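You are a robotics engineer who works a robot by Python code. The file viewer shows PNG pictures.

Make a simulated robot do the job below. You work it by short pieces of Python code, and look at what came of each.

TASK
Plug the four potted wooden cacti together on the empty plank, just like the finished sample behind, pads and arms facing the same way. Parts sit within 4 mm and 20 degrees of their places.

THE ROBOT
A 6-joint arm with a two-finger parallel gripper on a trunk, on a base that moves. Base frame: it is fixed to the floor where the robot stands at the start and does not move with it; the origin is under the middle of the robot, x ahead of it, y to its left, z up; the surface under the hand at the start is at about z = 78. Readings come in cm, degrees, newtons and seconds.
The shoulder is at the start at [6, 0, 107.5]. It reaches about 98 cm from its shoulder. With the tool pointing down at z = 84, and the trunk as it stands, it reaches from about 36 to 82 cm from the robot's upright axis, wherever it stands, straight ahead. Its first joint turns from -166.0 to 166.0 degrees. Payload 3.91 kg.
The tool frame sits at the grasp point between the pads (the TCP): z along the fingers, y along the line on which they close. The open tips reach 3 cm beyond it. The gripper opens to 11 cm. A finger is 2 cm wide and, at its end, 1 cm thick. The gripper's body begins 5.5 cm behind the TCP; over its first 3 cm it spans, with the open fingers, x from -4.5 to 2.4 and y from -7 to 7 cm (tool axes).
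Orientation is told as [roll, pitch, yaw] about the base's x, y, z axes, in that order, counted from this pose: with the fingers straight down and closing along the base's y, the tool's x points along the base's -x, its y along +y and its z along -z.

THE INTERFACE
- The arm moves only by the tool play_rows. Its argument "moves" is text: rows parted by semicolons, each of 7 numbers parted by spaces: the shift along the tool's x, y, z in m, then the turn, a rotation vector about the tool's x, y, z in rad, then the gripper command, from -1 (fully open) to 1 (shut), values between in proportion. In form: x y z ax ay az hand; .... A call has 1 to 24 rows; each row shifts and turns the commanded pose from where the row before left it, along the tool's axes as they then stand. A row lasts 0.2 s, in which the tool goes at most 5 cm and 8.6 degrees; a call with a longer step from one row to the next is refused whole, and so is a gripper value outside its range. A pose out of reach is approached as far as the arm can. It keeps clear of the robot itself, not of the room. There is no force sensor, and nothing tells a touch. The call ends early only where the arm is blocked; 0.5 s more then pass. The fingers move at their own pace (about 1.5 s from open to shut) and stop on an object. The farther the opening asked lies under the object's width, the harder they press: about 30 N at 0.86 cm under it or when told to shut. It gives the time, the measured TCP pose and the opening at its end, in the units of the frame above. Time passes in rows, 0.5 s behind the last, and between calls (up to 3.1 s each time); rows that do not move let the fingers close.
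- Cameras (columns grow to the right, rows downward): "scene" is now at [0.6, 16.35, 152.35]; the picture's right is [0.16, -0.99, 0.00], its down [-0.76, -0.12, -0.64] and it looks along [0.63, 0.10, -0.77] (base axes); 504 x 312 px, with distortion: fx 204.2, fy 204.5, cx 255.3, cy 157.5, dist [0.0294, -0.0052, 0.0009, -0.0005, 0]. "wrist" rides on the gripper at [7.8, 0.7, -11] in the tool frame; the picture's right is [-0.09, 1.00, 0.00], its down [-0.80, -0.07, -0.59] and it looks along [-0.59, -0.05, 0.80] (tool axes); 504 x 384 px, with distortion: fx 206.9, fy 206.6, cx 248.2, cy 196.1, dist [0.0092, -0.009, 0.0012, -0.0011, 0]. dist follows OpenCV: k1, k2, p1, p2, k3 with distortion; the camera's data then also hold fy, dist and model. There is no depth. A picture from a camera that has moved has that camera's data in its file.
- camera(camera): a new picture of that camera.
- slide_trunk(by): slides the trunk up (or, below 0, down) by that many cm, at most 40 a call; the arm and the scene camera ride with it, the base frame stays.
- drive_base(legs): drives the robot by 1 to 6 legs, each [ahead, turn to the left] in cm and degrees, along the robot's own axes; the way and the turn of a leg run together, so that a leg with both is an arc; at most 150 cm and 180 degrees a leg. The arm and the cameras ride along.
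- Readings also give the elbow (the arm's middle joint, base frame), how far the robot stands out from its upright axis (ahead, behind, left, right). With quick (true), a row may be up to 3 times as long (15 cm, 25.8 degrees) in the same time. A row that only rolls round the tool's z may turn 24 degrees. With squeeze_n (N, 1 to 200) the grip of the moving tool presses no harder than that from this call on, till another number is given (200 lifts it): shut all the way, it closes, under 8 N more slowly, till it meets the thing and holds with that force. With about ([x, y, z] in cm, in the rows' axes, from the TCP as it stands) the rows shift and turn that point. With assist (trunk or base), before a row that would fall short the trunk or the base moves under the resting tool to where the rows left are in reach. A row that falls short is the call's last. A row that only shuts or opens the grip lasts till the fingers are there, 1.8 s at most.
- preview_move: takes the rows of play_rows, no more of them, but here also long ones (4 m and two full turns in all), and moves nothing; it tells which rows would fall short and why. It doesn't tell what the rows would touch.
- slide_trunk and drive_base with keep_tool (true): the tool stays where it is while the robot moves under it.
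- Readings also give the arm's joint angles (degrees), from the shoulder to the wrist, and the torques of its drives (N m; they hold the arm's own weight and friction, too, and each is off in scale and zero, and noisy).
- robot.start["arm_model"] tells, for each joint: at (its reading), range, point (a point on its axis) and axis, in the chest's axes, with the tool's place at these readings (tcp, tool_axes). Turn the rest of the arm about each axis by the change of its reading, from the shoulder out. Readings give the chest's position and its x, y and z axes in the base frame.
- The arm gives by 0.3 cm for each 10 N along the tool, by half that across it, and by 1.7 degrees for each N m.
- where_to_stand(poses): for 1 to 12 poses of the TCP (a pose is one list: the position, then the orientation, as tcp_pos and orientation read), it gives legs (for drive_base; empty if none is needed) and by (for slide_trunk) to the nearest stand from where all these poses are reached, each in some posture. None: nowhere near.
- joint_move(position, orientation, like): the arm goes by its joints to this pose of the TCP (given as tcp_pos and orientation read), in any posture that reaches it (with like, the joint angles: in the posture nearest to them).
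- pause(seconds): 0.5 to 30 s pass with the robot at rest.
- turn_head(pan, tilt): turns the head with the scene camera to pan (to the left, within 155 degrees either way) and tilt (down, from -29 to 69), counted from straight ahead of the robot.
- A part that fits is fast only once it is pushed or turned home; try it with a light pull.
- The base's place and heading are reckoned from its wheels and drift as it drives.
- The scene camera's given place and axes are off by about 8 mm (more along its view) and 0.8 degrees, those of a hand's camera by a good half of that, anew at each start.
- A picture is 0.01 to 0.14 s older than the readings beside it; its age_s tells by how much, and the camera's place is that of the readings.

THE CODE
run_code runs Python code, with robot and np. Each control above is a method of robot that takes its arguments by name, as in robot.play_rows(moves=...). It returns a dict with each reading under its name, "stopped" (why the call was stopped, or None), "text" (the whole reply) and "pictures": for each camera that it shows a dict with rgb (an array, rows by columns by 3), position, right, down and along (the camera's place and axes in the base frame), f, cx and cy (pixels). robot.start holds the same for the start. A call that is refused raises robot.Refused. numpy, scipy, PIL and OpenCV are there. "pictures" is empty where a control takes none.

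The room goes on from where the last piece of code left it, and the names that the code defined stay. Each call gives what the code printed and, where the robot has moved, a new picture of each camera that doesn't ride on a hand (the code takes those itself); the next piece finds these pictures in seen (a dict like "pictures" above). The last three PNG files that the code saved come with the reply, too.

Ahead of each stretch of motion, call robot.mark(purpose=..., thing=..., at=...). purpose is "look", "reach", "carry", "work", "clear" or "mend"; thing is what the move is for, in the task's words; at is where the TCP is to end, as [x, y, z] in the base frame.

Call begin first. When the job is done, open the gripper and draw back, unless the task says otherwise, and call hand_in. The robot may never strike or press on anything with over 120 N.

Request:
begin()

```text
The code runs in /workdir/runs/start0.
time_s: 0.0
tcp_pos: [49.12, -4.71, 109.45]
orientation: [-0.1, 0.0, 0.0]
opening: 11.01
joint angles: [6.1, 9.1, 0.0, 112.9, 0.0, 57.9, -6.1]
joint torques: [-0.1, -9.02, 0.7, -5.48, -0.07, 0.09, 0.06]
elbow: [16.2, -1.08, 146.46]
trunk travel left (down, up): [-50.0, 11.0]
robot x, y, heading: [0.27, -0.0, -0.1]
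stands out: [54.0, 26.0, 26.3, 26.3]
chest position: [-0.02, 0.07, 107.47]
chest axes: [[1.0, 0.0, -0.0001], [0.0, 1.0, 0.0], [0.0001, 0.0, 1.0]]
head pan, tilt: [9.3, 50.3]
at 0 s; pictures: scene
```

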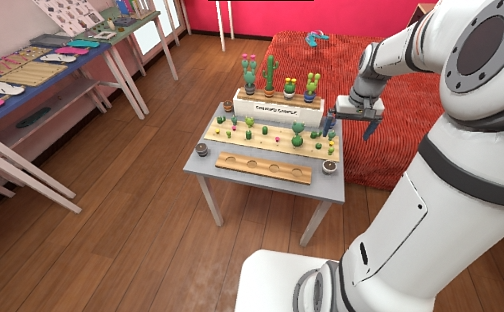

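```python
import cv2, json
from PIL import Image
print(robot.start.keys())
print(robot.start['arm_model'])
r=robot.camera(camera='scene'); p=r['pictures']['scene']
print({k:v for k,v in p.items() if k!='rgb'})
S0=p
im=Image.fromarray(p['rgb']).crop((170,35,370,215)).resize((1400,1260),Image.BICUBIC); im.save('s0.png')
r=robot.camera(camera='wrist'); p=r['pictures']['wrist']
print({k:v for k,v in p.items() if k!='rgb'})
W0=p
Image.fromarray(p['rgb']).resize((1512,1152),Image.BICUBIC).save('w0.png')
```

```text
dict_keys(['stopped', 'text', 'time_s', 'tcp_pos', 'orientation', 'opening', 'joint angles', 'joint torques', 'elbow', 'trunk travel left (down, up)', 'robot x, y, heading', 'stands out', 'chest position', 'chest axes', 'head pan, tilt', 'pictures', 'arm_model'])
{'at': [6.11, 9.14, 0.0, 112.92, 0.0, 57.94, -6.11], 'range': [[-164.0, 164.0], [-84.0, 118.0], [0.0, 0.0], [2.0, 147.0], [-164.0, 164.0], [-115.0, 115.0], [-172.0, 172.0]], 'point': [[5.99, 0.0, -15.98], [5.99, 0.0, 0.02], [7.88, -0.21, 11.86], [16.01, -1.08, 38.91], [27.99, -2.36, 35.83], [49.19, -4.63, 22.47], [49.19, -4.63, 15.47]], 'axis': [[0.0001, 0.0, -1.0], [0.1064, 0.9943, 0.0], [0.0, 0.0, 0.0], [0.1064, 0.9943, 0.0], [0.8427, -0.0902, -0.5308], [0.1064, 0.9943, 0.0], [0.0, 0.0, -1.0]], 'slides': [False, False, False, False, False, False, False], 'tcp': [49.19, -4.63, 1.97], 'tool_axes': [[-1.0, -0.0001, 0.0], [-0.0001, 1.0, 0.0], [0.0, 0.0, -1.0]]}
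{'position': array([  0.6 ,  16.35, 152.35]), 'right': array([ 0.1615, -0.9869,  0.    ]), 'down': array([-0.7595, -0.1243, -0.6385]), 'along': array([ 0.6301,  0.1031, -0.7696]), 'f': 204.2, 'cx': 255.3, 'cy': 157.5, 'fy': 204.5, 'dist': array([ 0.0294, -0.0052,  0.0009, -0.0005,  0.    ]), 'model': 'radial', 'age_s': 0.029}
{'position': array([ 41.35,  -3.8 , 120.42]), 'right': array([ 8.810e-02,  9.961e-01, -7.000e-04]), 'down': array([ 0.8024, -0.0706,  0.5926]), 'along': array([ 0.5902, -0.0527, -0.8055]), 'f': 206.9, 'cx': 248.2, 'cy': 196.1, 'fy': 206.6, 'dist': array([ 0.0092, -0.009 ,  0.0012, -0.0011,  0.    ]), 'model': 'radial', 'age_s': 0.049}
at 0 s; pictures: s0.png, w0.png
```

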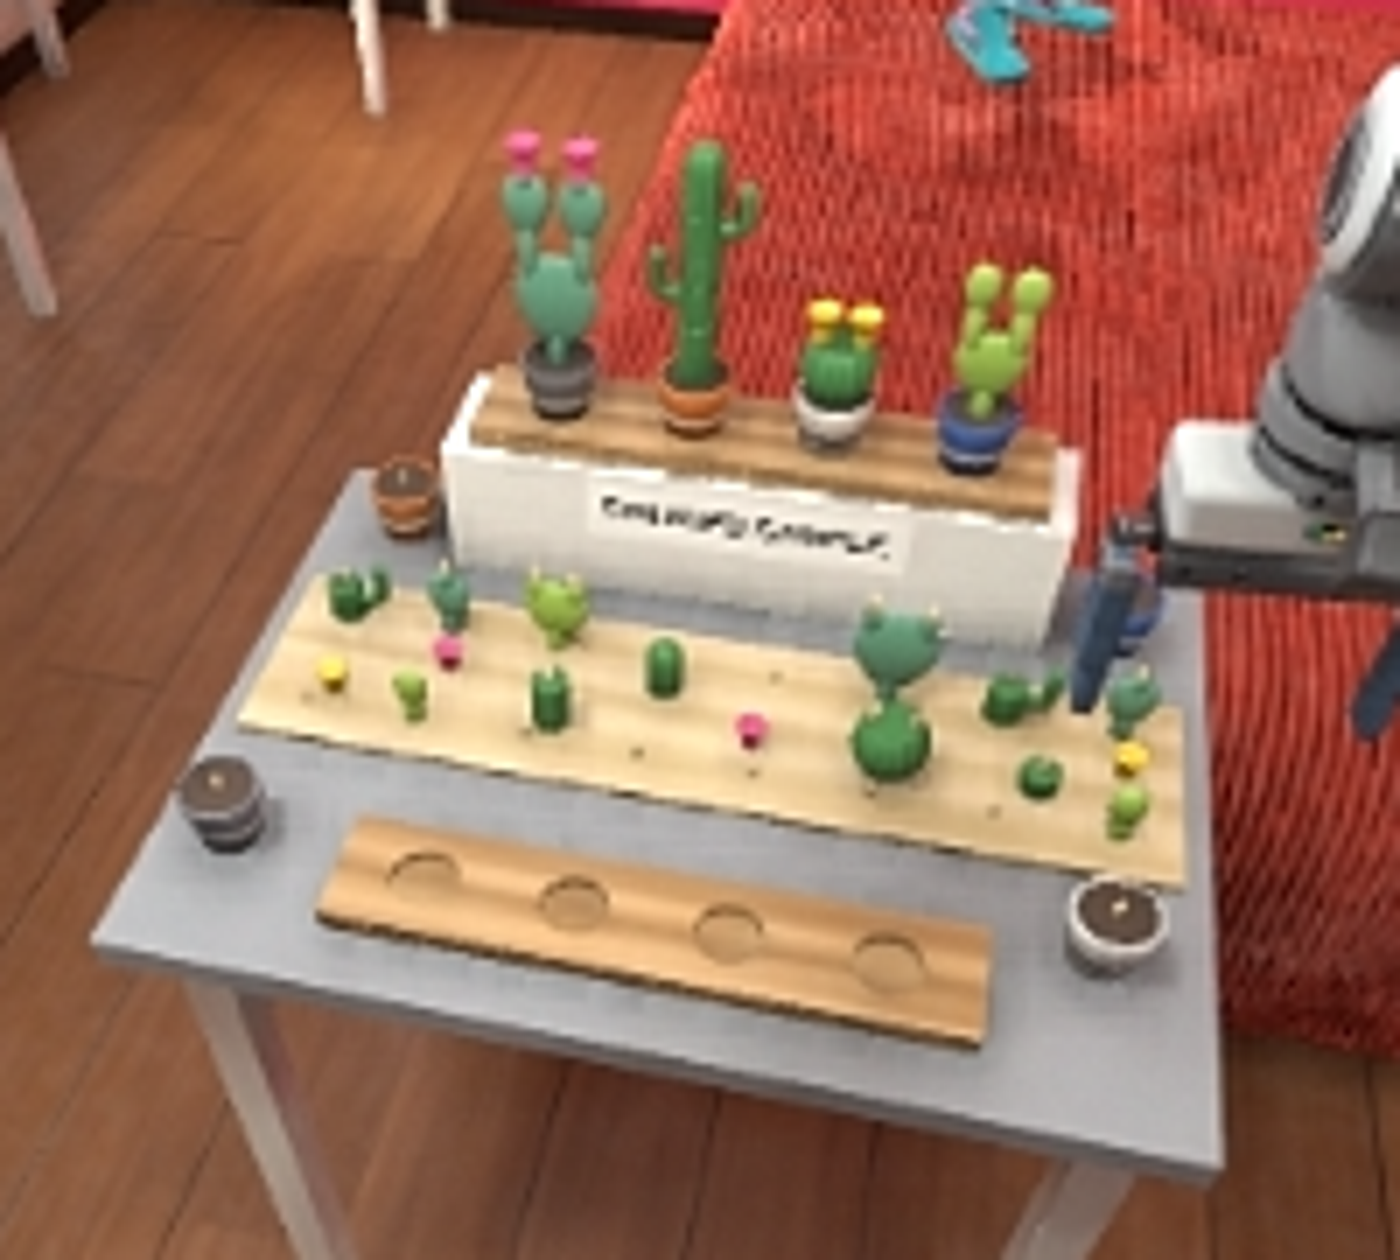

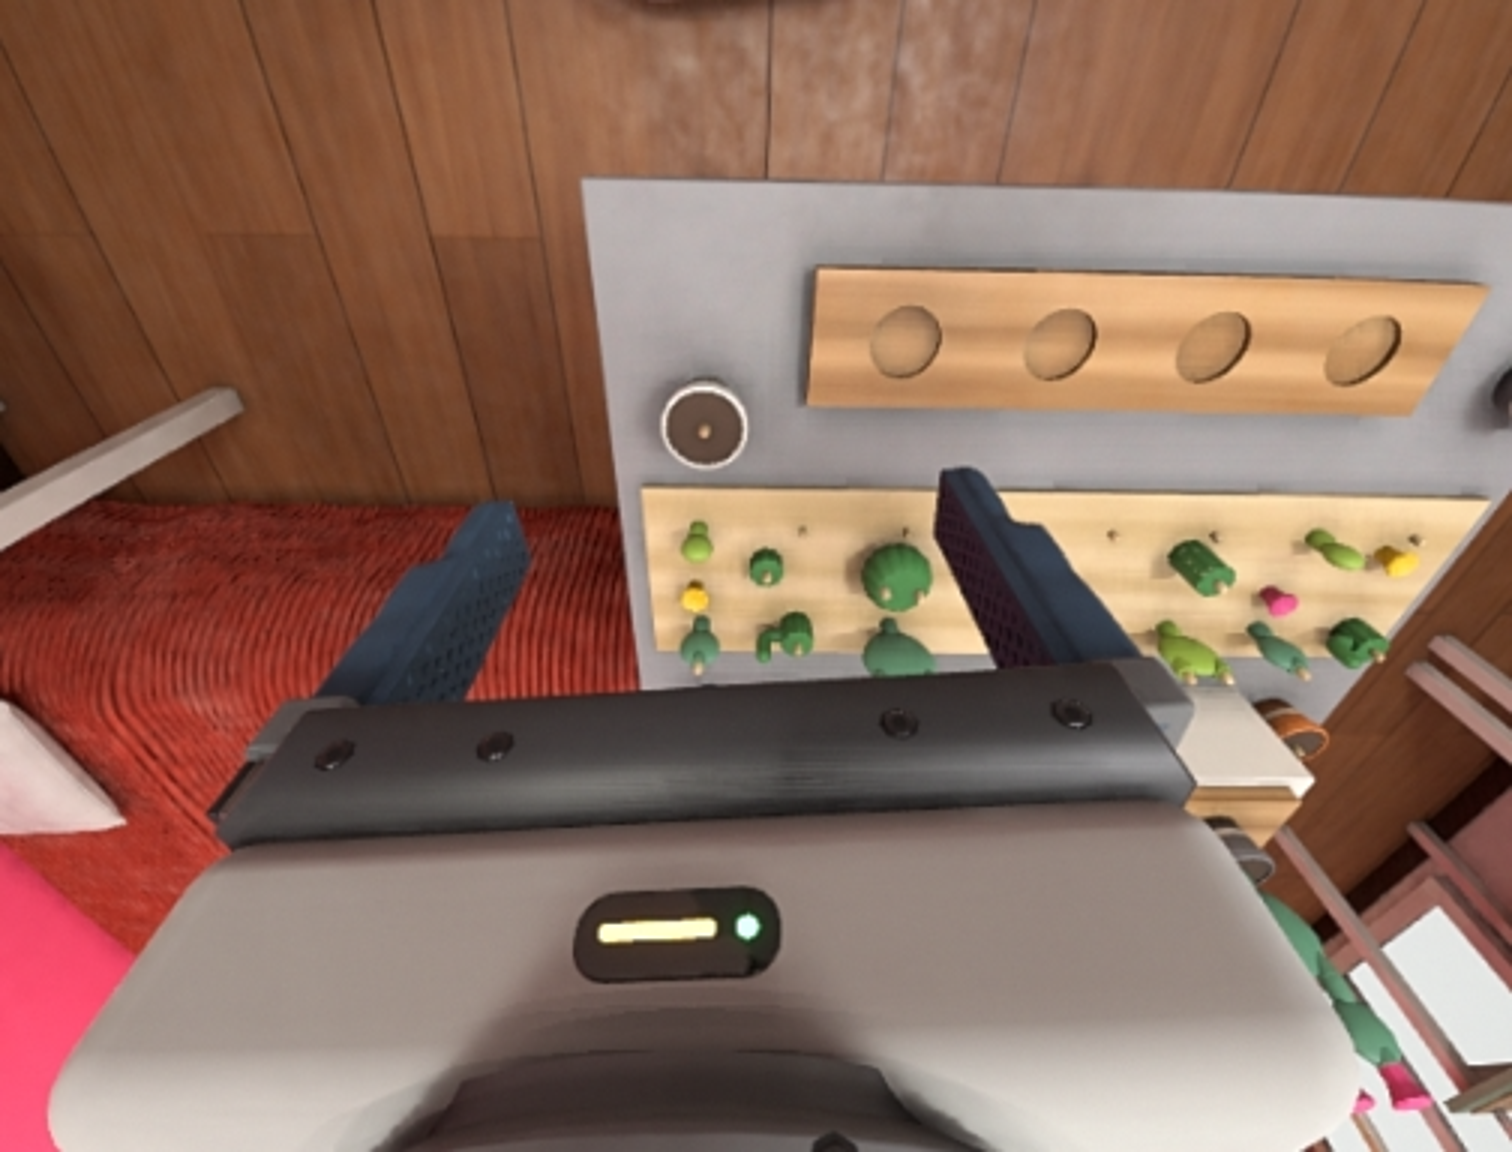

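```python
from scipy.spatial.transform import Rotation as Rot
from PIL import ImageDraw
def Kd(p): return np.array([[p['f'],0,p['cx']],[0,p['fy'],p['cy']],[0,0,1.]]), np.array(p['dist'],float)
def Rc(p):
    R=np.array([p['right'],p['down'],p['along']],float).T
    u,s,vt=np.linalg.svd(R); return u@vt
def ray(p,uv):
    K,d=Kd(p); n=cv2.undistortPoints(np.array([[uv]],float),K,d)[0,0]
    v=Rc(p)@np.array([n[0],n[1],1.]); return v/np.linalg.norm(v)
def onz(p,uv,z):
    v=ray(p,uv); o=np.array(p['position']); return o+v*(z-o[2])/v[2]
def proj(p,X):
    K,d=Kd(p); X=np.atleast_2d(np.array(X,float)); Xc=(X-np.array(p['position']))@Rc(p)
    return cv2.projectPoints(Xc,np.zeros(3),np.zeros(3),K,d)[0][:,0,:]
def tri(obs):
    A=np.zeros((3,3));b=np.zeros(3)
    for p,uv in obs:
        v=ray(p,uv);M=np.eye(3)-np.outer(v,v);A+=M;b+=M@np.array(p['position'])
    X=np.linalg.solve(A,b)
    return X,[np.round(proj(p,X)[0]-np.array(uv),1) for p,uv in obs]
def s0(u,v): return ((u+.5)/7-.5+170,(v+.5)/7-.5+35)
def w0(u,v): return ((u+.5)/3-.5,(v+.5)/3-.5)
np.set_printoptions(precision=2,suppress=True,linewidth=160)
for n,a,b in [('tab FR',(1223,1163),(583,179)),('plank FR',(980,1040),(818,268)),('plank BR',(993,926),(808,404)),('plank FL',(317,911),(1487,285)),('plank BL',(361,817),(1413,415)),
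 ('tray FR',(1186,886),(641,487)),('tray FL',(237,719),(1490,497)),('white peg',(1120,905),(704,432)),('h4',(887,962),(906,342)),('h3',(728,932),(1061,345)),('h2',(573,903),(1213,347)),('h1',(424,877),(1362,350)),
 ('yellowR',(1131,757),(695,597)),('yellowL',(331,673),(1400,561)),('pinkL',(449,651),(1283,602))]:
    print(n,*tri([(S0,s0(*a)),(W0,w0(*b))]))
for n,a in [('tab FL',(92,940)),('tab BL',(357,472)),('tray BL',(318,577)),('tray BR',(1184,708)),('box FL',(455,565)),('box FR',(1042,645))]:
    print(n,onz(S0,s0(*a),78))
Image.fromarray(S0['rgb']).crop((232,47,332,107)).resize((1500,900),Image.LANCZOS).save('a.png')
Image.fromarray(S0['rgb']).crop((200,108,345,165)).resize((1740,684),Image.LANCZOS).save('b.png')
Image.fromarray(W0['rgb']).crop((205,150,504,260)).rotate(180).resize((1794,660),Image.LANCZOS).save('c.png')
```

```text
tab FR [ 42.7  -11.7   81.82] [array([2. , 0.5]), array([4.6, 1. ])]
plank FR [48.49  0.76 80.95] [array([2.4, 1.8]), array([5.9, 3.3])]
plank BR [56.38 -0.   81.52] [array([2.4, 2.1]), array([5.7, 3.6])]
plank FL [53.58 43.52 77.55] [array([0.6, 1.9]), array([2.9, 3.7])]
plank BL [62.21 43.05 77.47] [array([0.4, 1.5]), array([1.9, 2.9])]
tray FR [ 59.28 -10.92  84.75] [array([2.9, 1.1]), array([6.2, 1.6])]
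tray FL [70.99 55.2  75.99] [array([0.3, 2. ]), array([2.3, 3.8])]
white peg [55.45 -6.3  86.5 ] [array([2.9, 1.6]), array([6.8, 2.7])]
h4 [53.5   6.26 80.15] [array([2.1, 2.2]), array([5.4, 4.1])]
h3 [54.95 16.39 78.99] [array([1.4, 2.3]), array([4.3, 4.4])]
h2 [56.21 26.78 78.2 ] [array([1. , 2.3]), array([3.7, 4.5])]
h1 [57.32 37.21 77.63] [array([0.7, 2. ]), array([3., 4.])]
yellowR [69.21 -8.6  84.47] [array([2.9, 2.3]), array([6.4, 3.7])]
yellowL [75.86 49.23 77.26] [array([0.2, 1.7]), array([1.8, 3.3])]
pinkL [79.51 40.92 77.4 ] [array([0.2, 1.8]), array([1.6, 3.4])]
tab FL [49.66 57.51 78.  ]
tab BL [101.32  54.24  78.  ]
tray BL [87.09 53.56 78.  ]
tray BR [ 82.86 -13.86  78.  ]
box FL [90.38 43.01 78.  ]
box FR [88.23 -3.79 78.  ]
at 0 s; pictures: a.png, b.png, c.png
```

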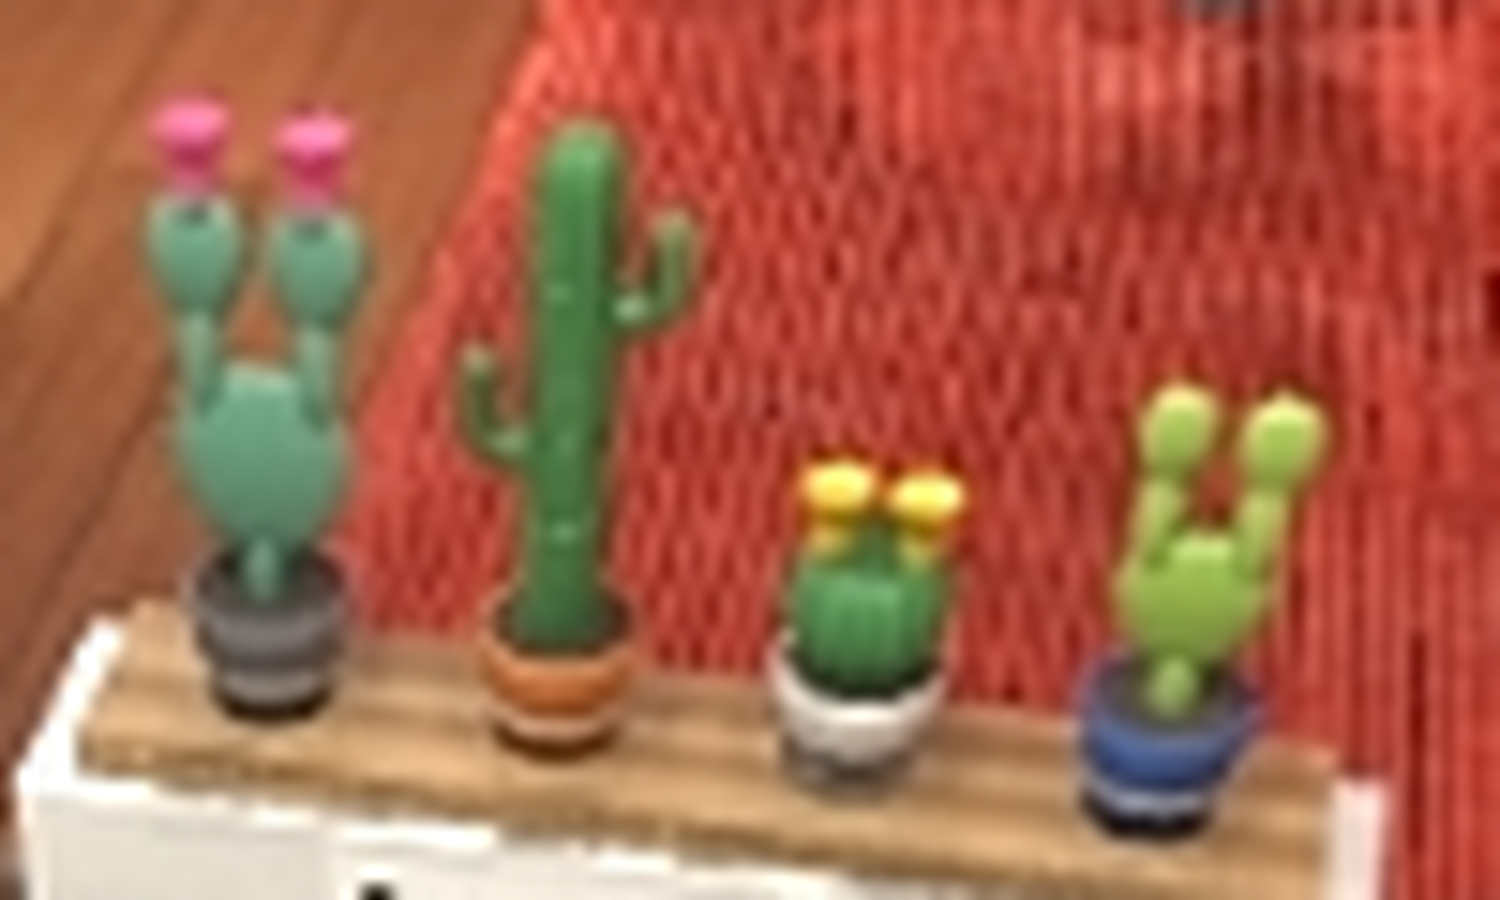

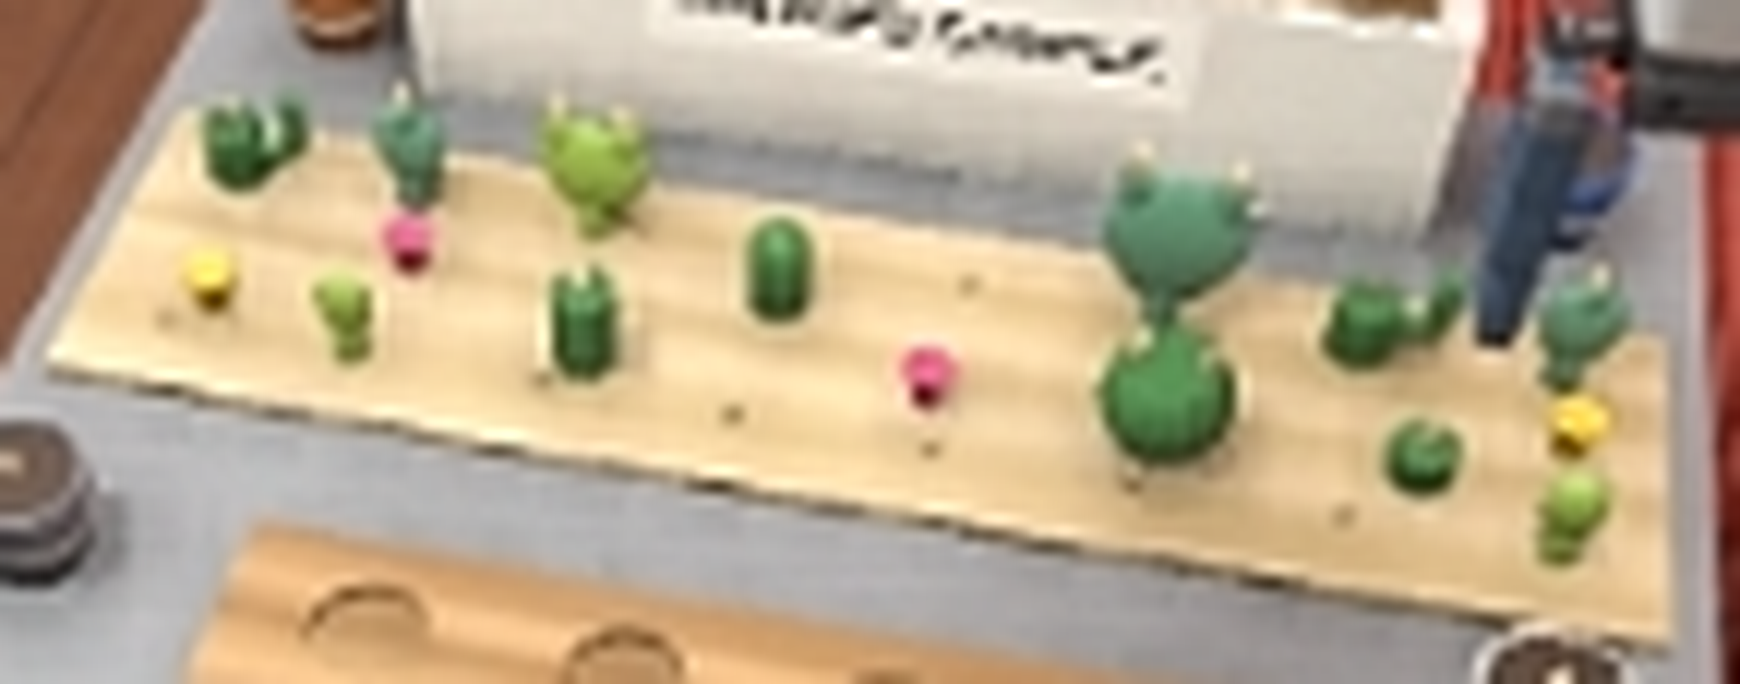

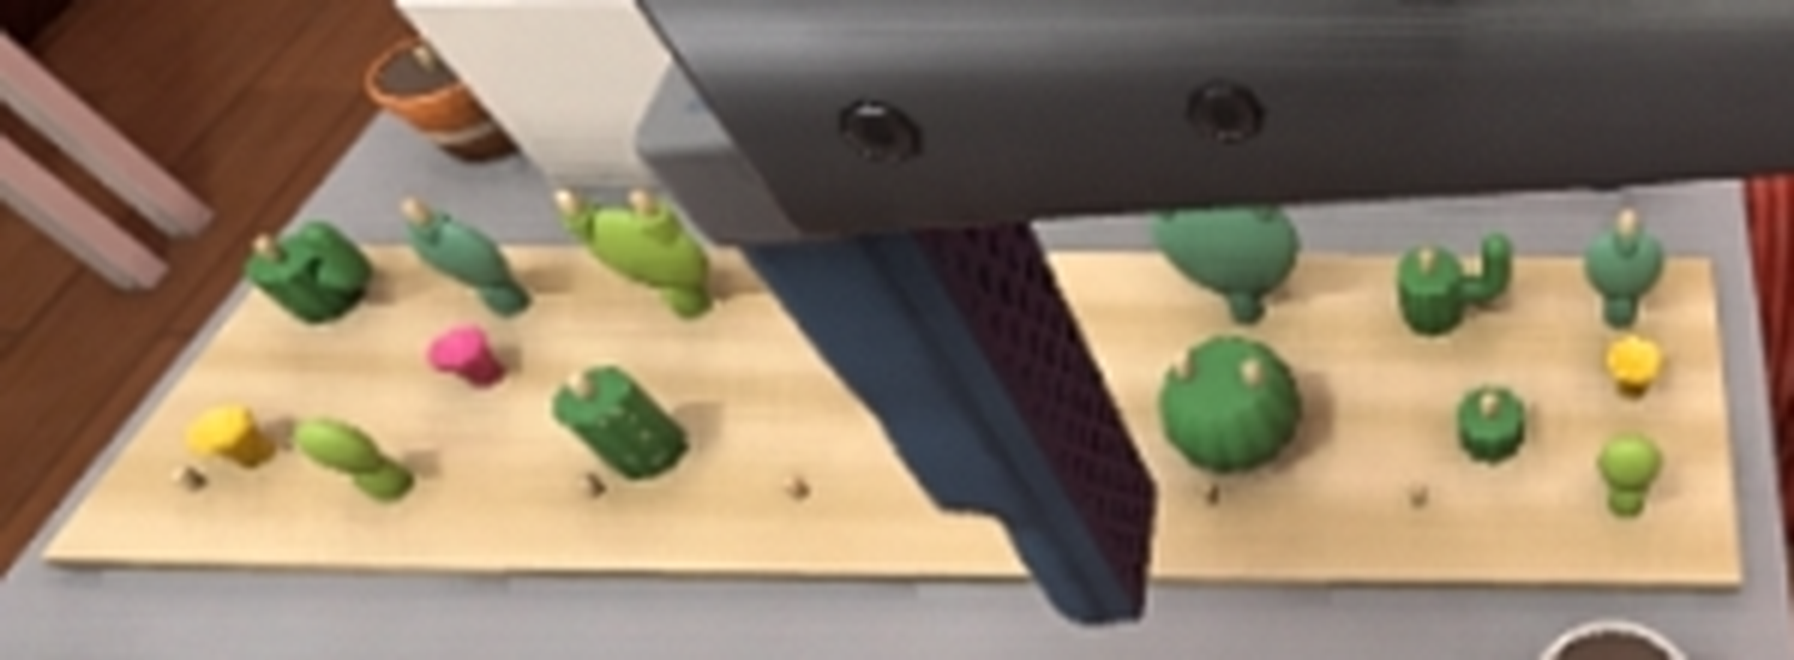

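```python
for n,a,z in [('orange bot',(412,538),78),('orange top',(405,481),84),('blue bot',(1120,655),78),('grey bot',(232,850),78),('grey top',(217,785),84),('white bot',(1108,975),78),('white top',(1117,910),84),
   ('armL',(350,610),79),('tealL',(455,622),79),('tealR',(1122,730),79),('h1',(424,877),79.5),('h4',(887,962),79.5),('tabFR',(1223,1163),78)]:
    print(n,onz(S0,s0(*a),z))
for z in (20,25,30,35,40): print(z,onz(S0,(243,262),z),onz(S0,(262,250),z),onz(S0,(320,258),z))
print('legs',onz(S0,(220,225),0),onz(S0,(302,245),0))
for z in (78,79.5,84): print(z,[onz(W0,w0(*b),z) for b in [(583,179),(906,342),(1362,350),(704,432)]])
poses=[[93,48,85,0,-25,0],[92,-10,85,0,-25,0],[55,17,85,0,0,0],[55,37,105,0,0,90],[82,48,84,0,0,0],[80,-9,84,0,0,90],[55,7,85,0,-25,0]]
try:
    print(robot.where_to_stand(poses=poses)['text'])
except Exception as e: print(e)
```

```text
orange bot [93.22 47.31 78.  ]
orange top [92.67 47.11 84.  ]
blue bot [88.02 -9.61 78.  ]
grey bot [58.36 51.11 78.  ]
grey top [58.83 51.04 84.  ]
white bot [57.41 -6.87 78.  ]
white top [57.79 -5.83 84.  ]
armL [82.49 49.48 79.  ]
tealL [82.45 41.11 79.  ]
tealR [78.74 -8.88 79.  ]
h1 [57.   37.28 79.5 ]
h4 [55.03  7.09 79.5 ]
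tabFR [ 45.1  -12.48  78.  ]
20 [29.14 28.33 20.  ] [37.46 18.23 20.  ] [ 38.76 -16.38  20.  ]
25 [28.07 27.88 25.  ] [36.07 18.16 25.  ] [ 37.32 -15.15  25.  ]
30 [26.99 27.43 30.  ] [34.67 18.09 30.  ] [ 35.88 -13.91  30.  ]
35 [25.91 26.98 35.  ] [33.28 18.02 35.  ] [ 34.43 -12.67  35.  ]
40 [24.83 26.52 40.  ] [31.89 17.95 40.  ] [ 32.99 -11.44  40.  ]
legs [55.5  52.45  0.  ] [51.   -9.11  0.  ]
78 [array([ 42.63, -13.23,  78.  ]), array([53.26,  5.69, 78.  ]), array([56.32, 35.87, 78.  ]), array([58.24, -8.3 , 78.  ])]
79.5 [array([ 42.59, -12.89,  79.5 ]), array([52.84,  5.35, 79.5 ]), array([55.79, 34.47, 79.5 ]), array([57.64, -8.14, 79.5 ])]
84 [array([ 42.45, -11.89,  84.  ]), array([51.58,  4.34, 84.  ]), array([54.2 , 30.26, 84.  ]), array([55.85, -7.67, 84.  ])]
legs: [[0.0, 53.1], [37.5, 0.0], [0.0, -53.1]]
by: 0.0
at 0 s; pictures: scene
```

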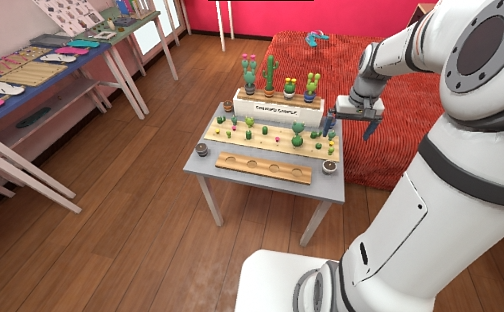

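```python
robot.mark(purpose='reach',thing='stand in front of the table with the cactus parts',at=[63,12,109.5])
r=robot.drive_base(legs=[[0,54],[24.7,0],[0,-57.5]])
print(r['text'])
r=robot.camera(camera='wrist'); W1=r['pictures']['wrist']
r=robot.camera(camera='scene'); S1=r['pictures']['scene']
print(r['text'])
Image.fromarray(W1['rgb']).rotate(180).resize((1512,1152),Image.BICUBIC).save('w.png')
Image.fromarray(S1['rgb']).resize((1512,936),Image.BICUBIC).save('s.png')
```

```text
time_s: 7.9
tcp_pos: [63.78, 14.84, 109.49]
orientation: [-0.2, 0.0, -2.6]
opening: 11.01
joint angles: [6.0, 9.1, 0.0, 112.9, -0.2, 57.9, -5.9]
joint torques: [0.15, -9.26, 0.15, -5.82, 0.0, 0.02, 0.16]
elbow: [31.04, 20.12, 146.23]
trunk travel left (down, up): [-50.0, 11.0]
robot x, y, heading: [15.17, 22.14, -2.8]
stands out: [53.9, 26.0, 26.3, 26.3]
chest position: [14.85, 21.84, 107.54]
chest axes: [[0.9989, -0.047, 0.0001], [0.047, 0.9989, 0.0], [-0.0001, 0.0001, 1.0]]
head pan, tilt: [9.3, 50.3]
taken
at 8 s; pictures: scene, w.png, s.png
```

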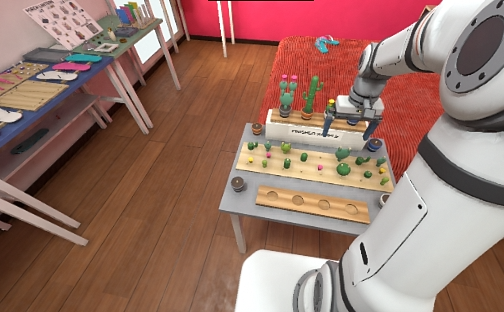

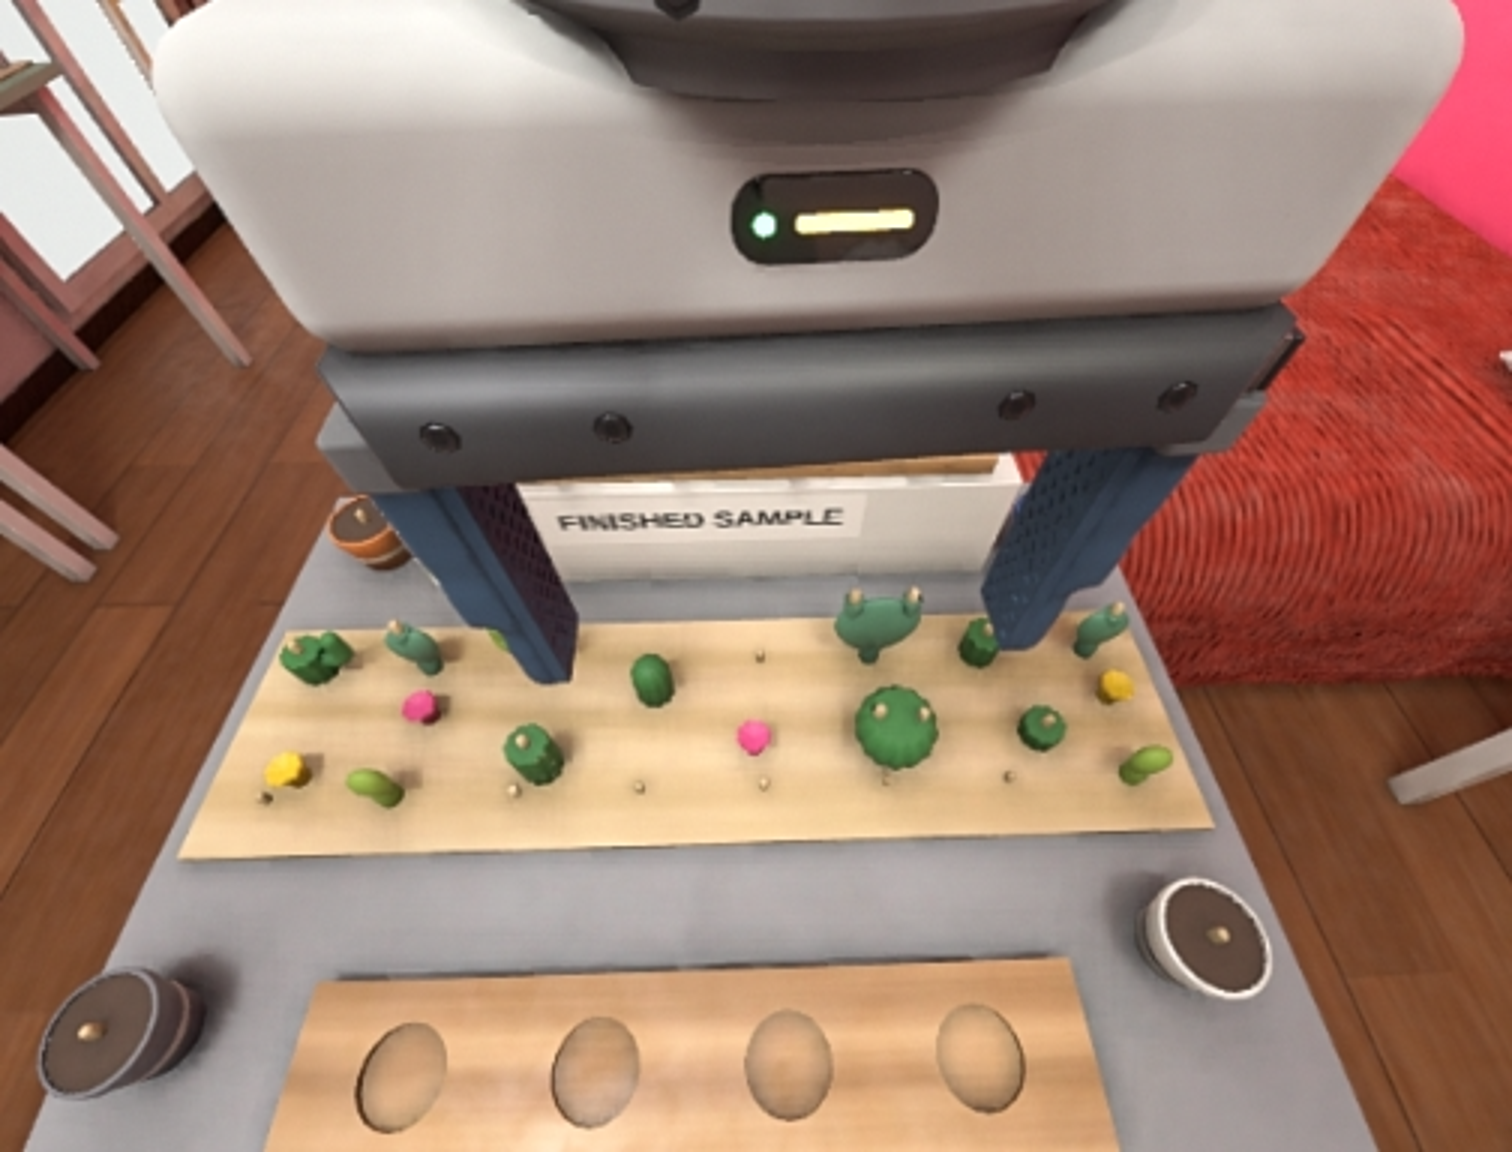

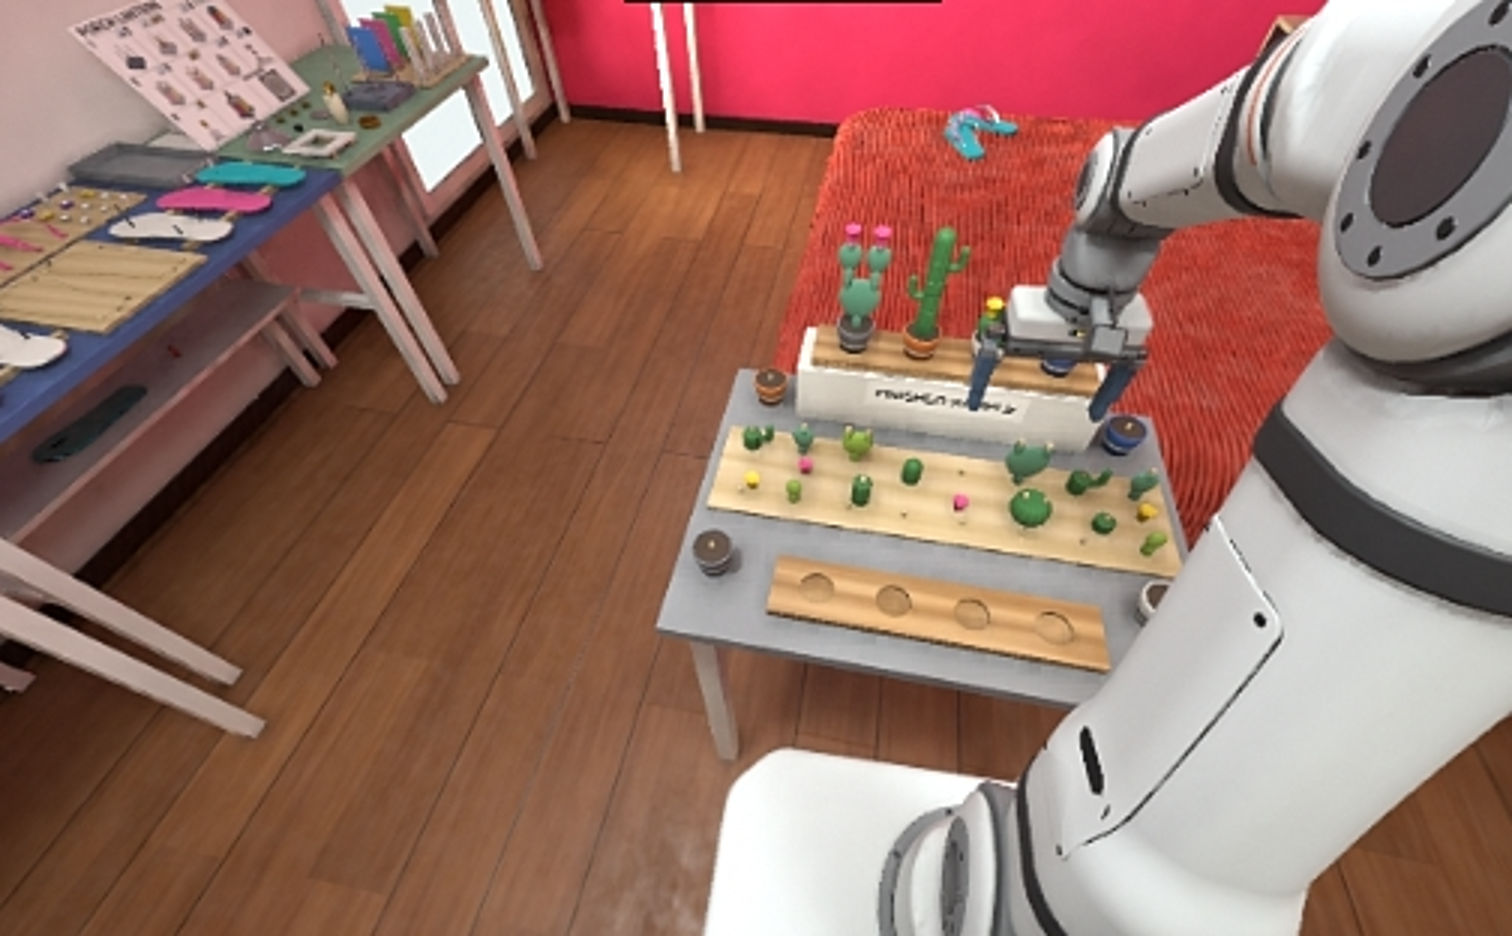

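```python
def w1(u,v): return (503-((u+.5)/3-.5),383-((v+.5)/3-.5))
print({k:v for k,v in W1.items() if k!='rgb'})
for n,a,b in [('plank BR',(1071,959),(808,404)),('plank BL',(319,982),(1413,415)),
 ('tray FR',(1213,826),(641,487)),('tray FL',(179,858),(1490,497)),('white peg',(1221,935),(704,432)),('h4',(981,1058),(906,342)),('h3',(789,1064),(1061,345)),('h2',(596,1071),(1213,347)),('h1',(401,1077),(1362,350)),
 ('peg',(1009,776),(802,531)),('peg2',(639,787),(1113,535)),('tealtop',(1118,609),(698,670))]:
    print(n,*tri([(W1,w1(*a)),(W0,w0(*b))]))
R0=np.diag([-1.,1,-1])
def Rori(roll,pitch,yaw): return Rot.from_euler('xyz',[roll,pitch,yaw],degrees=True).as_matrix()@R0
def ori(R): return Rot.from_matrix(R@R0.T).as_euler('xyz',degrees=True)
for p,t,o in [(W0,[49.12,-4.71,109.45],[-0.1,0,0]),(W1,r['tcp_pos'],r['orientation'])]:
    R=Rori(*o); print(R.T@(p['position']-np.array(t)), np.round((R.T@Rc(p)).T,4).tolist())
print(r['tcp_pos'],r['orientation'],r['joint angles'])
```

```text
{'position': array([ 55.93,  16.18, 120.52]), 'right': array([ 0.13,  0.99, -0.  ]), 'down': array([ 0.8 , -0.11,  0.59]), 'along': array([ 0.59, -0.08, -0.8 ]), 'f': 206.9, 'cx': 248.2, 'cy': 196.1, 'fy': 206.6, 'dist': array([ 0.01, -0.01,  0.  , -0.  ,  0.  ]), 'model': 'radial', 'age_s': 0.053}
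plank BR [56.31 -1.01 79.7 ] [array([ 0.2, -0.6]), array([-0.2,  0.4])]
plank BL [60.71 40.3  79.27] [array([ 0.4, -0.4]), array([-0.4,  0.2])]
tray FR [ 61.99 -13.54  78.5 ] [array([ 0.2, -0.4]), array([-0.2,  0.3])]
tray FL [69.02 52.23 77.31] [array([ 0.1, -0.1]), array([-0.1,  0.1])]
white peg [56.26 -7.79 83.05] [array([ 0.1, -0.2]), array([-0.1,  0.2])]
h4 [52.84  5.32 79.57] [array([ 0.1, -0.2]), array([-0.1,  0.1])]
h3 [53.91 15.15 79.47] [array([ 0.1, -0.2]), array([-0.1,  0.1])]
h2 [54.94 25.03 79.19] [array([ 0., -0.]), array([-0.,  0.])]
h1 [56.   35.09 78.86] [array([-0.2,  0.2]), array([ 0.2, -0.1])]
peg [66.7  -1.69 78.76] [array([ 0.1, -0.3]), array([-0.1,  0.3])]
peg2 [69.35 22.76 78.44] [array([ 0.1, -0.1]), array([-0.1,  0.1])]
tealtop [ 75.03 -10.57  84.75] [array([-0.,  0.]), array([ 0., -0.])]
Traceback (most recent call last):
  File "code5", line 11, in <module>
    for p,t,o in [(W0,[49.12,-4.71,109.45],[-0.1,0,0]),(W1,r['tcp_pos'],r['orientation'])]:
                                                           ~^^^^^^^^^^^
KeyError: 'tcp_pos'
at 8 s; pictures: none, as the robot has not moved
```

```python
np.set_printoptions(precision=3,suppress=True,linewidth=170)
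for p,t,o in [(W0,[49.12,-4.71,109.45],[-0.1,0,0]),(W1,[63.78,14.84,109.49],[-0.2,0,-2.6])]:
    R=Rori(*o); print(R.T@(p['position']-np.array(t)), np.round((R.T@Rc(p)).T,4).tolist())
class St: pass
C=St(); C.p=np.array([63.78,14.84,109.47]); C.R=Rori(0,0,-2.68); C.g=-1.0; C.last=None
LOG=[]; PICS=[]
def gval(w): return float(np.clip(1-2*w/11.0,-1,1))
def smooth_poly(pts,blend):
    pts=[np.array(p,float) for p in pts]; out=[pts[0]]
    for i in range(1,len(pts)-1):
        a,b,c=pts[i-1],pts[i],pts[i+1]; la,lc=np.linalg.norm(a-b),np.linalg.norm(c-b)
        if la<1e-6 or lc<1e-6: continue
        bl=blend[i-1] if hasattr(blend,'__len__') else blend
        ra=min(bl,la*(0.9 if i==1 else 0.5)); rc=min(bl,lc*(0.9 if i==len(pts)-2 else 0.5))
        s,e=b+(a-b)/la*ra,b+(c-b)/lc*rc
        for t in np.linspace(0,1,16): out.append((1-t)**2*s+2*t*(1-t)*b+t*t*e)
    out.append(pts[-1]); return np.array(out)
def plan(pts,R=None,w=None,v=4.2,blend=4,span=(0,1),acc=1.4,v0=0.0,v1=0.0,wfrom=0.0,rmax=8.2):
    P=smooth_poly([C.p]+list(pts),blend); R=C.R if R is None else R
    d=np.r_[0,np.cumsum(np.linalg.norm(np.diff(P,axis=0),axis=1))]; L=d[-1]
    rv=Rot.from_matrix(C.R.T@R).as_rotvec() if not isinstance(R,tuple) else np.array(R)
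    ang=np.degrees(np.linalg.norm(rv))
    u=np.linspace(0,1,801); um=(u[1:]+u[:-1])/2
    sp=np.minimum(v,np.minimum(np.sqrt(v0**2+2*acc*um*L),np.sqrt(v1**2+2*acc*(1-um)*L)))
    dt=(L/800)/np.maximum(sp,1e-6) if L>1e-6 else np.zeros(800)
    fr=np.clip((u-span[0])/(span[1]-span[0]),0,1)
    dt=np.maximum(dt,np.diff(fr)*ang/rmax)+1e-9
    T=np.r_[0,np.cumsum(dt)]; n=max(1,int(np.ceil(T[-1]-1e-4)))
    us=np.interp(np.arange(1,n+1)/n*T[-1],T,u); us[-1]=1
    out=[]
    for x in us:
        p=np.array([np.interp(x*L,d,P[:,k]) for k in range(3)]) if L>1e-6 else P[-1]
        f=np.clip((x-span[0])/(span[1]-span[0]),0,1)
        g=C.g if (w is None or x<wfrom) else gval(w)
        out.append((p,C.R@Rot.from_rotvec(rv*f).as_matrix(),g))
    return out
def rows_of(seq,p,R):
    rows=[]
    for q,Q,g in seq:
        dp=R.T@(q-p)/100; rv=Rot.from_matrix(R.T@Q).as_rotvec()
        rows.append(' '.join('%.6f'%x for x in list(dp)+list(rv))+' %.4f'%g); p,R=q,Q
    return rows
def play(seq,show=True,**kw):
    nch=int(np.ceil(len(seq)/24)); per=int(np.ceil(len(seq)/nch))
    for i in range(0,len(seq),per):
        s=seq[i:i+per]
        r=robot.play_rows(moves='; '.join(rows_of(s,C.p,C.R)),**kw)
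        C.p,C.R,C.g=s[-1][0].copy(),s[-1][1].copy(),s[-1][2]; C.last=r
        LOG.append((C.p.copy(),C.R.copy(),C.g,{k:v for k,v in r.items() if k not in('pictures',)}))
        if show or r['stopped']:
            print('t',r['time_s'],'cmd',C.p,ori(C.R).round(1),'| err',np.array(r['tcp_pos'])-C.p,(np.array(r['orientation'])-ori(C.R)).round(1),'open',r['opening'],'tq',r['joint torques'],'chz',r['chest position'][2])
        if r['stopped']:
            print('STOPPED',r['text']); raise RuntimeError('stopped')
    return r
def go(pts,R=None,w=None,kw={},**k): return play(plan(pts,R,w,**k),**kw)
def prev(pts,R=None,w=None,**k):
    seq=plan(pts,R,w,**k); st=max(1,int(np.ceil(len(seq)/24))); s=seq[::-1][::st][::-1]
    r=robot.preview_move(moves='; '.join(rows_of(s,C.p,C.R))); print(len(seq),'rows:',r['text'])
def snap(name=None):
    p=dict(robot.camera(camera='wrist')['pictures']['wrist'])
    p['cp']=C.p.copy(); p['cR']=C.R.copy(); p['name']=name
    if C.last is not None: p['tp']=np.array(C.last['tcp_pos']); p['to']=np.array(C.last['orientation']); p['open']=C.last['opening']
    PICS.append(p); print('pic',len(PICS)-1,name); return p
def showw(p,fn='w.png',s=3):
    Image.fromarray(p['rgb']).rotate(180).resize((504*s,384*s),Image.BICUBIC).save(fn)
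W1=dict(W1); W1.update(cp=C.p.copy(),cR=C.R.copy(),tp=np.array([63.78,14.84,109.49]),to=np.array([-0.2,0,-2.6]),name='start',open=11.0); PICS.append(W1)
prev([[57,-6,100],[56.3,-7.8,91]],Rori(0,0,-35),8.5)
```

```text
[  7.77    0.891 -10.972] [[-0.0881, 0.9961, -0.0011], [-0.8024, -0.0716, -0.5925], [-0.5902, -0.0513, 0.8056]]
[  7.903   0.944 -11.033] [[-0.0878, 0.9961, -0.0009], [-0.8011, -0.0711, -0.5943], [-0.592, -0.0515, 0.8043]]
11 rows: every row is in reach
at 8 s; pictures: scene
```

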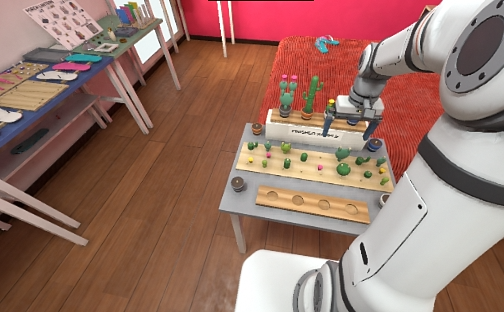

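```python
robot.mark(purpose='reach',thing='white pot',at=[56.3,-7.8,82])
go([[56.8,-6.5,100],[56.3,-7.8,91]],Rori(0,0,-35),8.5,blend=7)
p=snap('above white'); showw(p)
print(C.R.T@(p['position']-C.p), np.round((C.R.T@Rc(p)).T,4).tolist())
print(C.last['text'])
```

```text
t 10.5 cmd [56.3 -7.8 91. ] [  0.   0. -35.] | err [ 0.15  0.13 -0.1 ] [-0.2 -0.1  0.2] open 8.47 tq [-0.21, -11.8, 0.69, -3.83, -0.15, -0.07, 0.07] chz 107.54
pic 1 above white
[  7.834   0.972 -10.83 ] [[-0.0846, 0.9964, 0.007], [-0.7999, -0.0637, -0.5967], [-0.5941, -0.0561, 0.8024]]
time_s: 10.5
tcp_pos: [56.45, -7.67, 90.9]
orientation: [-0.2, -0.1, -34.8]
opening: 8.47
joint angles: [36.5, 29.4, 0.0, 117.9, -0.6, 32.6, -3.9]
joint torques: [-0.21, -11.8, 0.69, -3.83, -0.15, -0.07, 0.07]
elbow: [38.63, 6.67, 140.42]
joints allow a turn about the tool's z of: [170.0, -160.0]
trunk travel left (down, up): [-50.0, 11.0]
robot x, y, heading: [15.17, 22.14, -2.8]
stands out: [49.0, 26.0, 26.3, 33.5]
chest position: [14.85, 21.85, 107.54]
chest axes: [[0.9989, -0.0471, 0.0001], [0.0471, 0.9989, -0.0002], [0.0, 0.0002, 1.0]]
head pan, tilt: [9.3, 50.3]
at 10 s; pictures: scene, w.png
```

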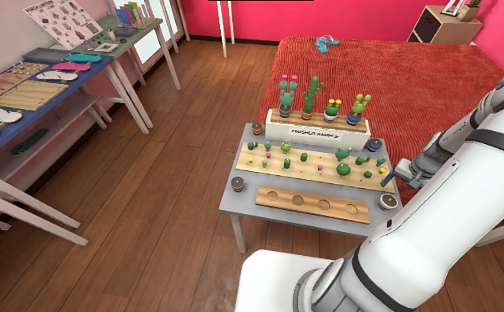

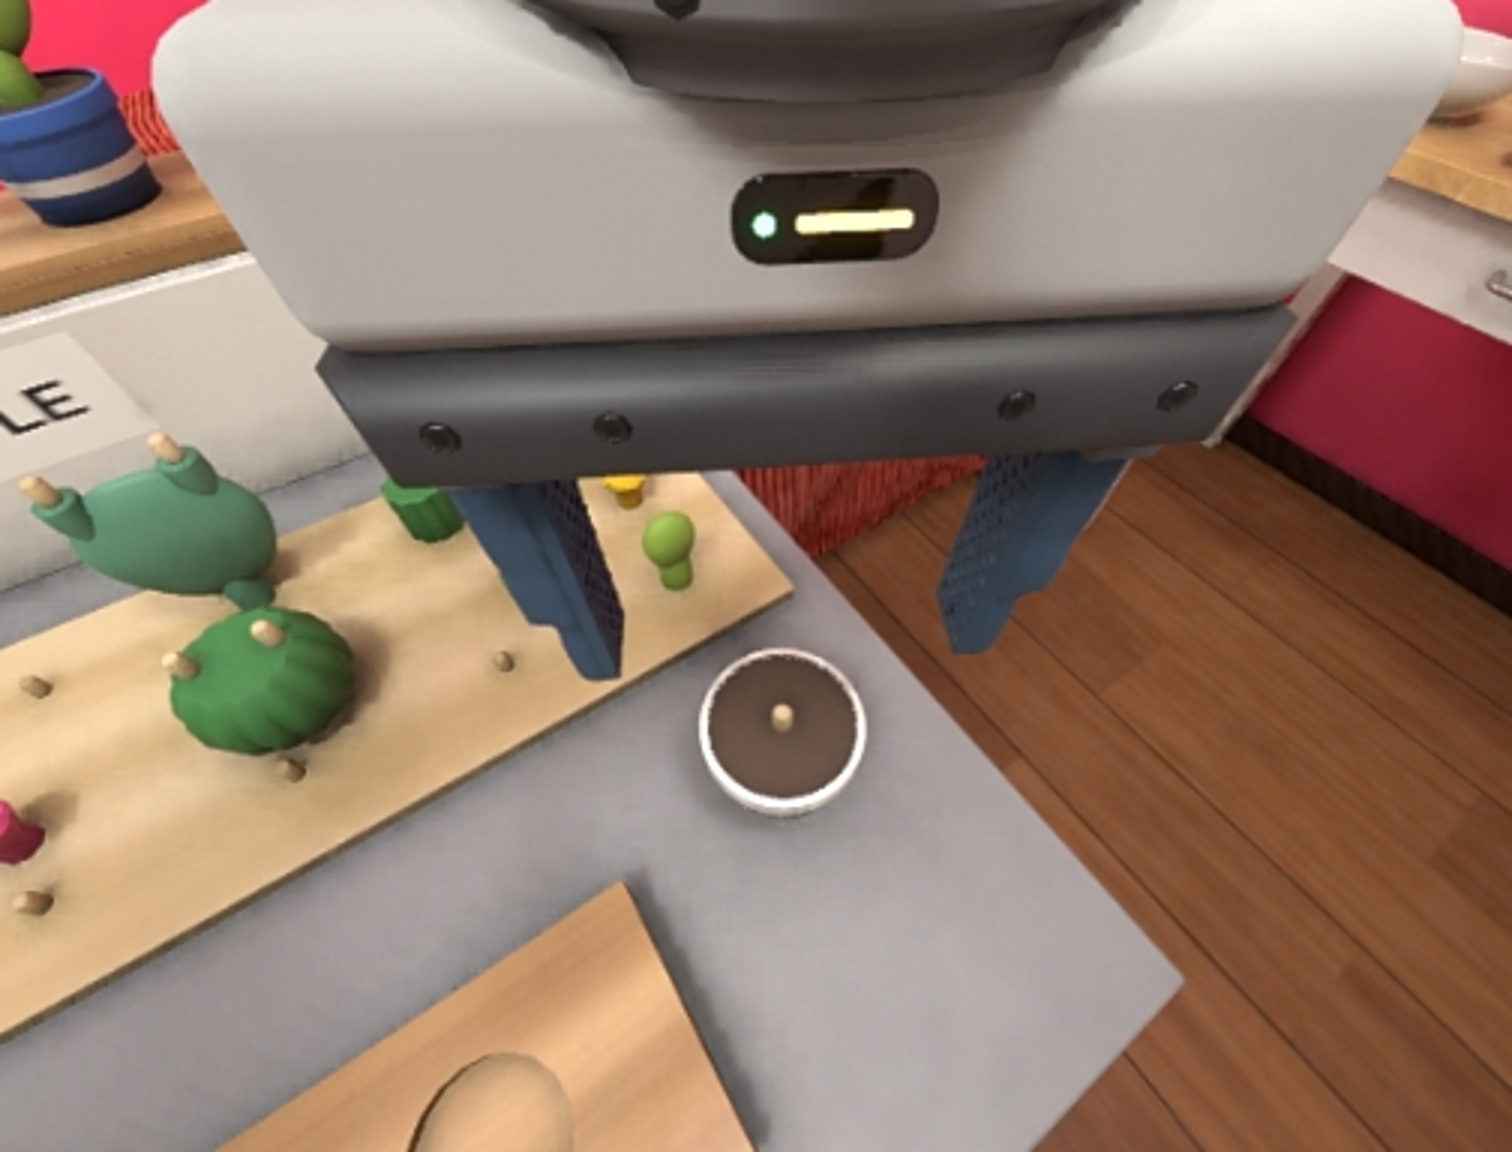

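```python
import time,os; print(os.cpu_count())
R=Rori(*p['to']); print(R.T@(p['position']-p['tp']), np.round((R.T@Rc(p)).T,4).tolist())
# upright view coordinates: U=503-u, V=383-v
def crop(p,U0,V0,U1,V1,s=8,pts=None,grid=True,flip=True,gam=1.0):
    a=p['rgb'][::-1,::-1] if flip else p['rgb']
    if gam!=1: a=(255*(a/255.)**gam).astype(np.uint8)
    im=Image.fromarray(np.ascontiguousarray(a)).crop((U0,V0,U1,V1)).resize(((U1-U0)*s,(V1-V0)*s),Image.BICUBIC)
    d=ImageDraw.Draw(im)
    if grid:
        for U in range((U0+9)//10*10,U1,10): x=(U-U0+.5)*s; d.line([(x,0),(x,6)],fill='cyan'); d.text((x+2,6),str(U),fill='cyan')
        for V in range((V0+9)//10*10,V1,10): y=(V-V0+.5)*s; d.line([(0,y),(6,y)],fill='cyan'); d.text((8,y-5),str(V),fill='cyan')
    for q,col in (pts or []):
        for u,v in np.atleast_2d(q):
            if flip: u,v=503-u,383-v
            x,y=(u-U0+.5)*s,(v-V0+.5)*s; d.ellipse([x-1.3,y-1.3,x+1.3,y+1.3],fill=col)
    return im
def UV(U,V): return (503-U,383-V)
crop(PICS[1],180,150,350,285,9).save('a.png')
crop(PICS[1],0,130,130,310,8).save('b.png')
S2=seen['scene']
crop(S2,265,65,385,150,12,flip=False).save('c.png')
```

```text
2
[  7.861   0.769 -10.946] [[-0.088, 0.9961, 0.0037], [-0.8007, -0.0686, -0.5951], [-0.5925, -0.0553, 0.8037]]
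at 10 s; pictures: a.png, b.png, c.png
```

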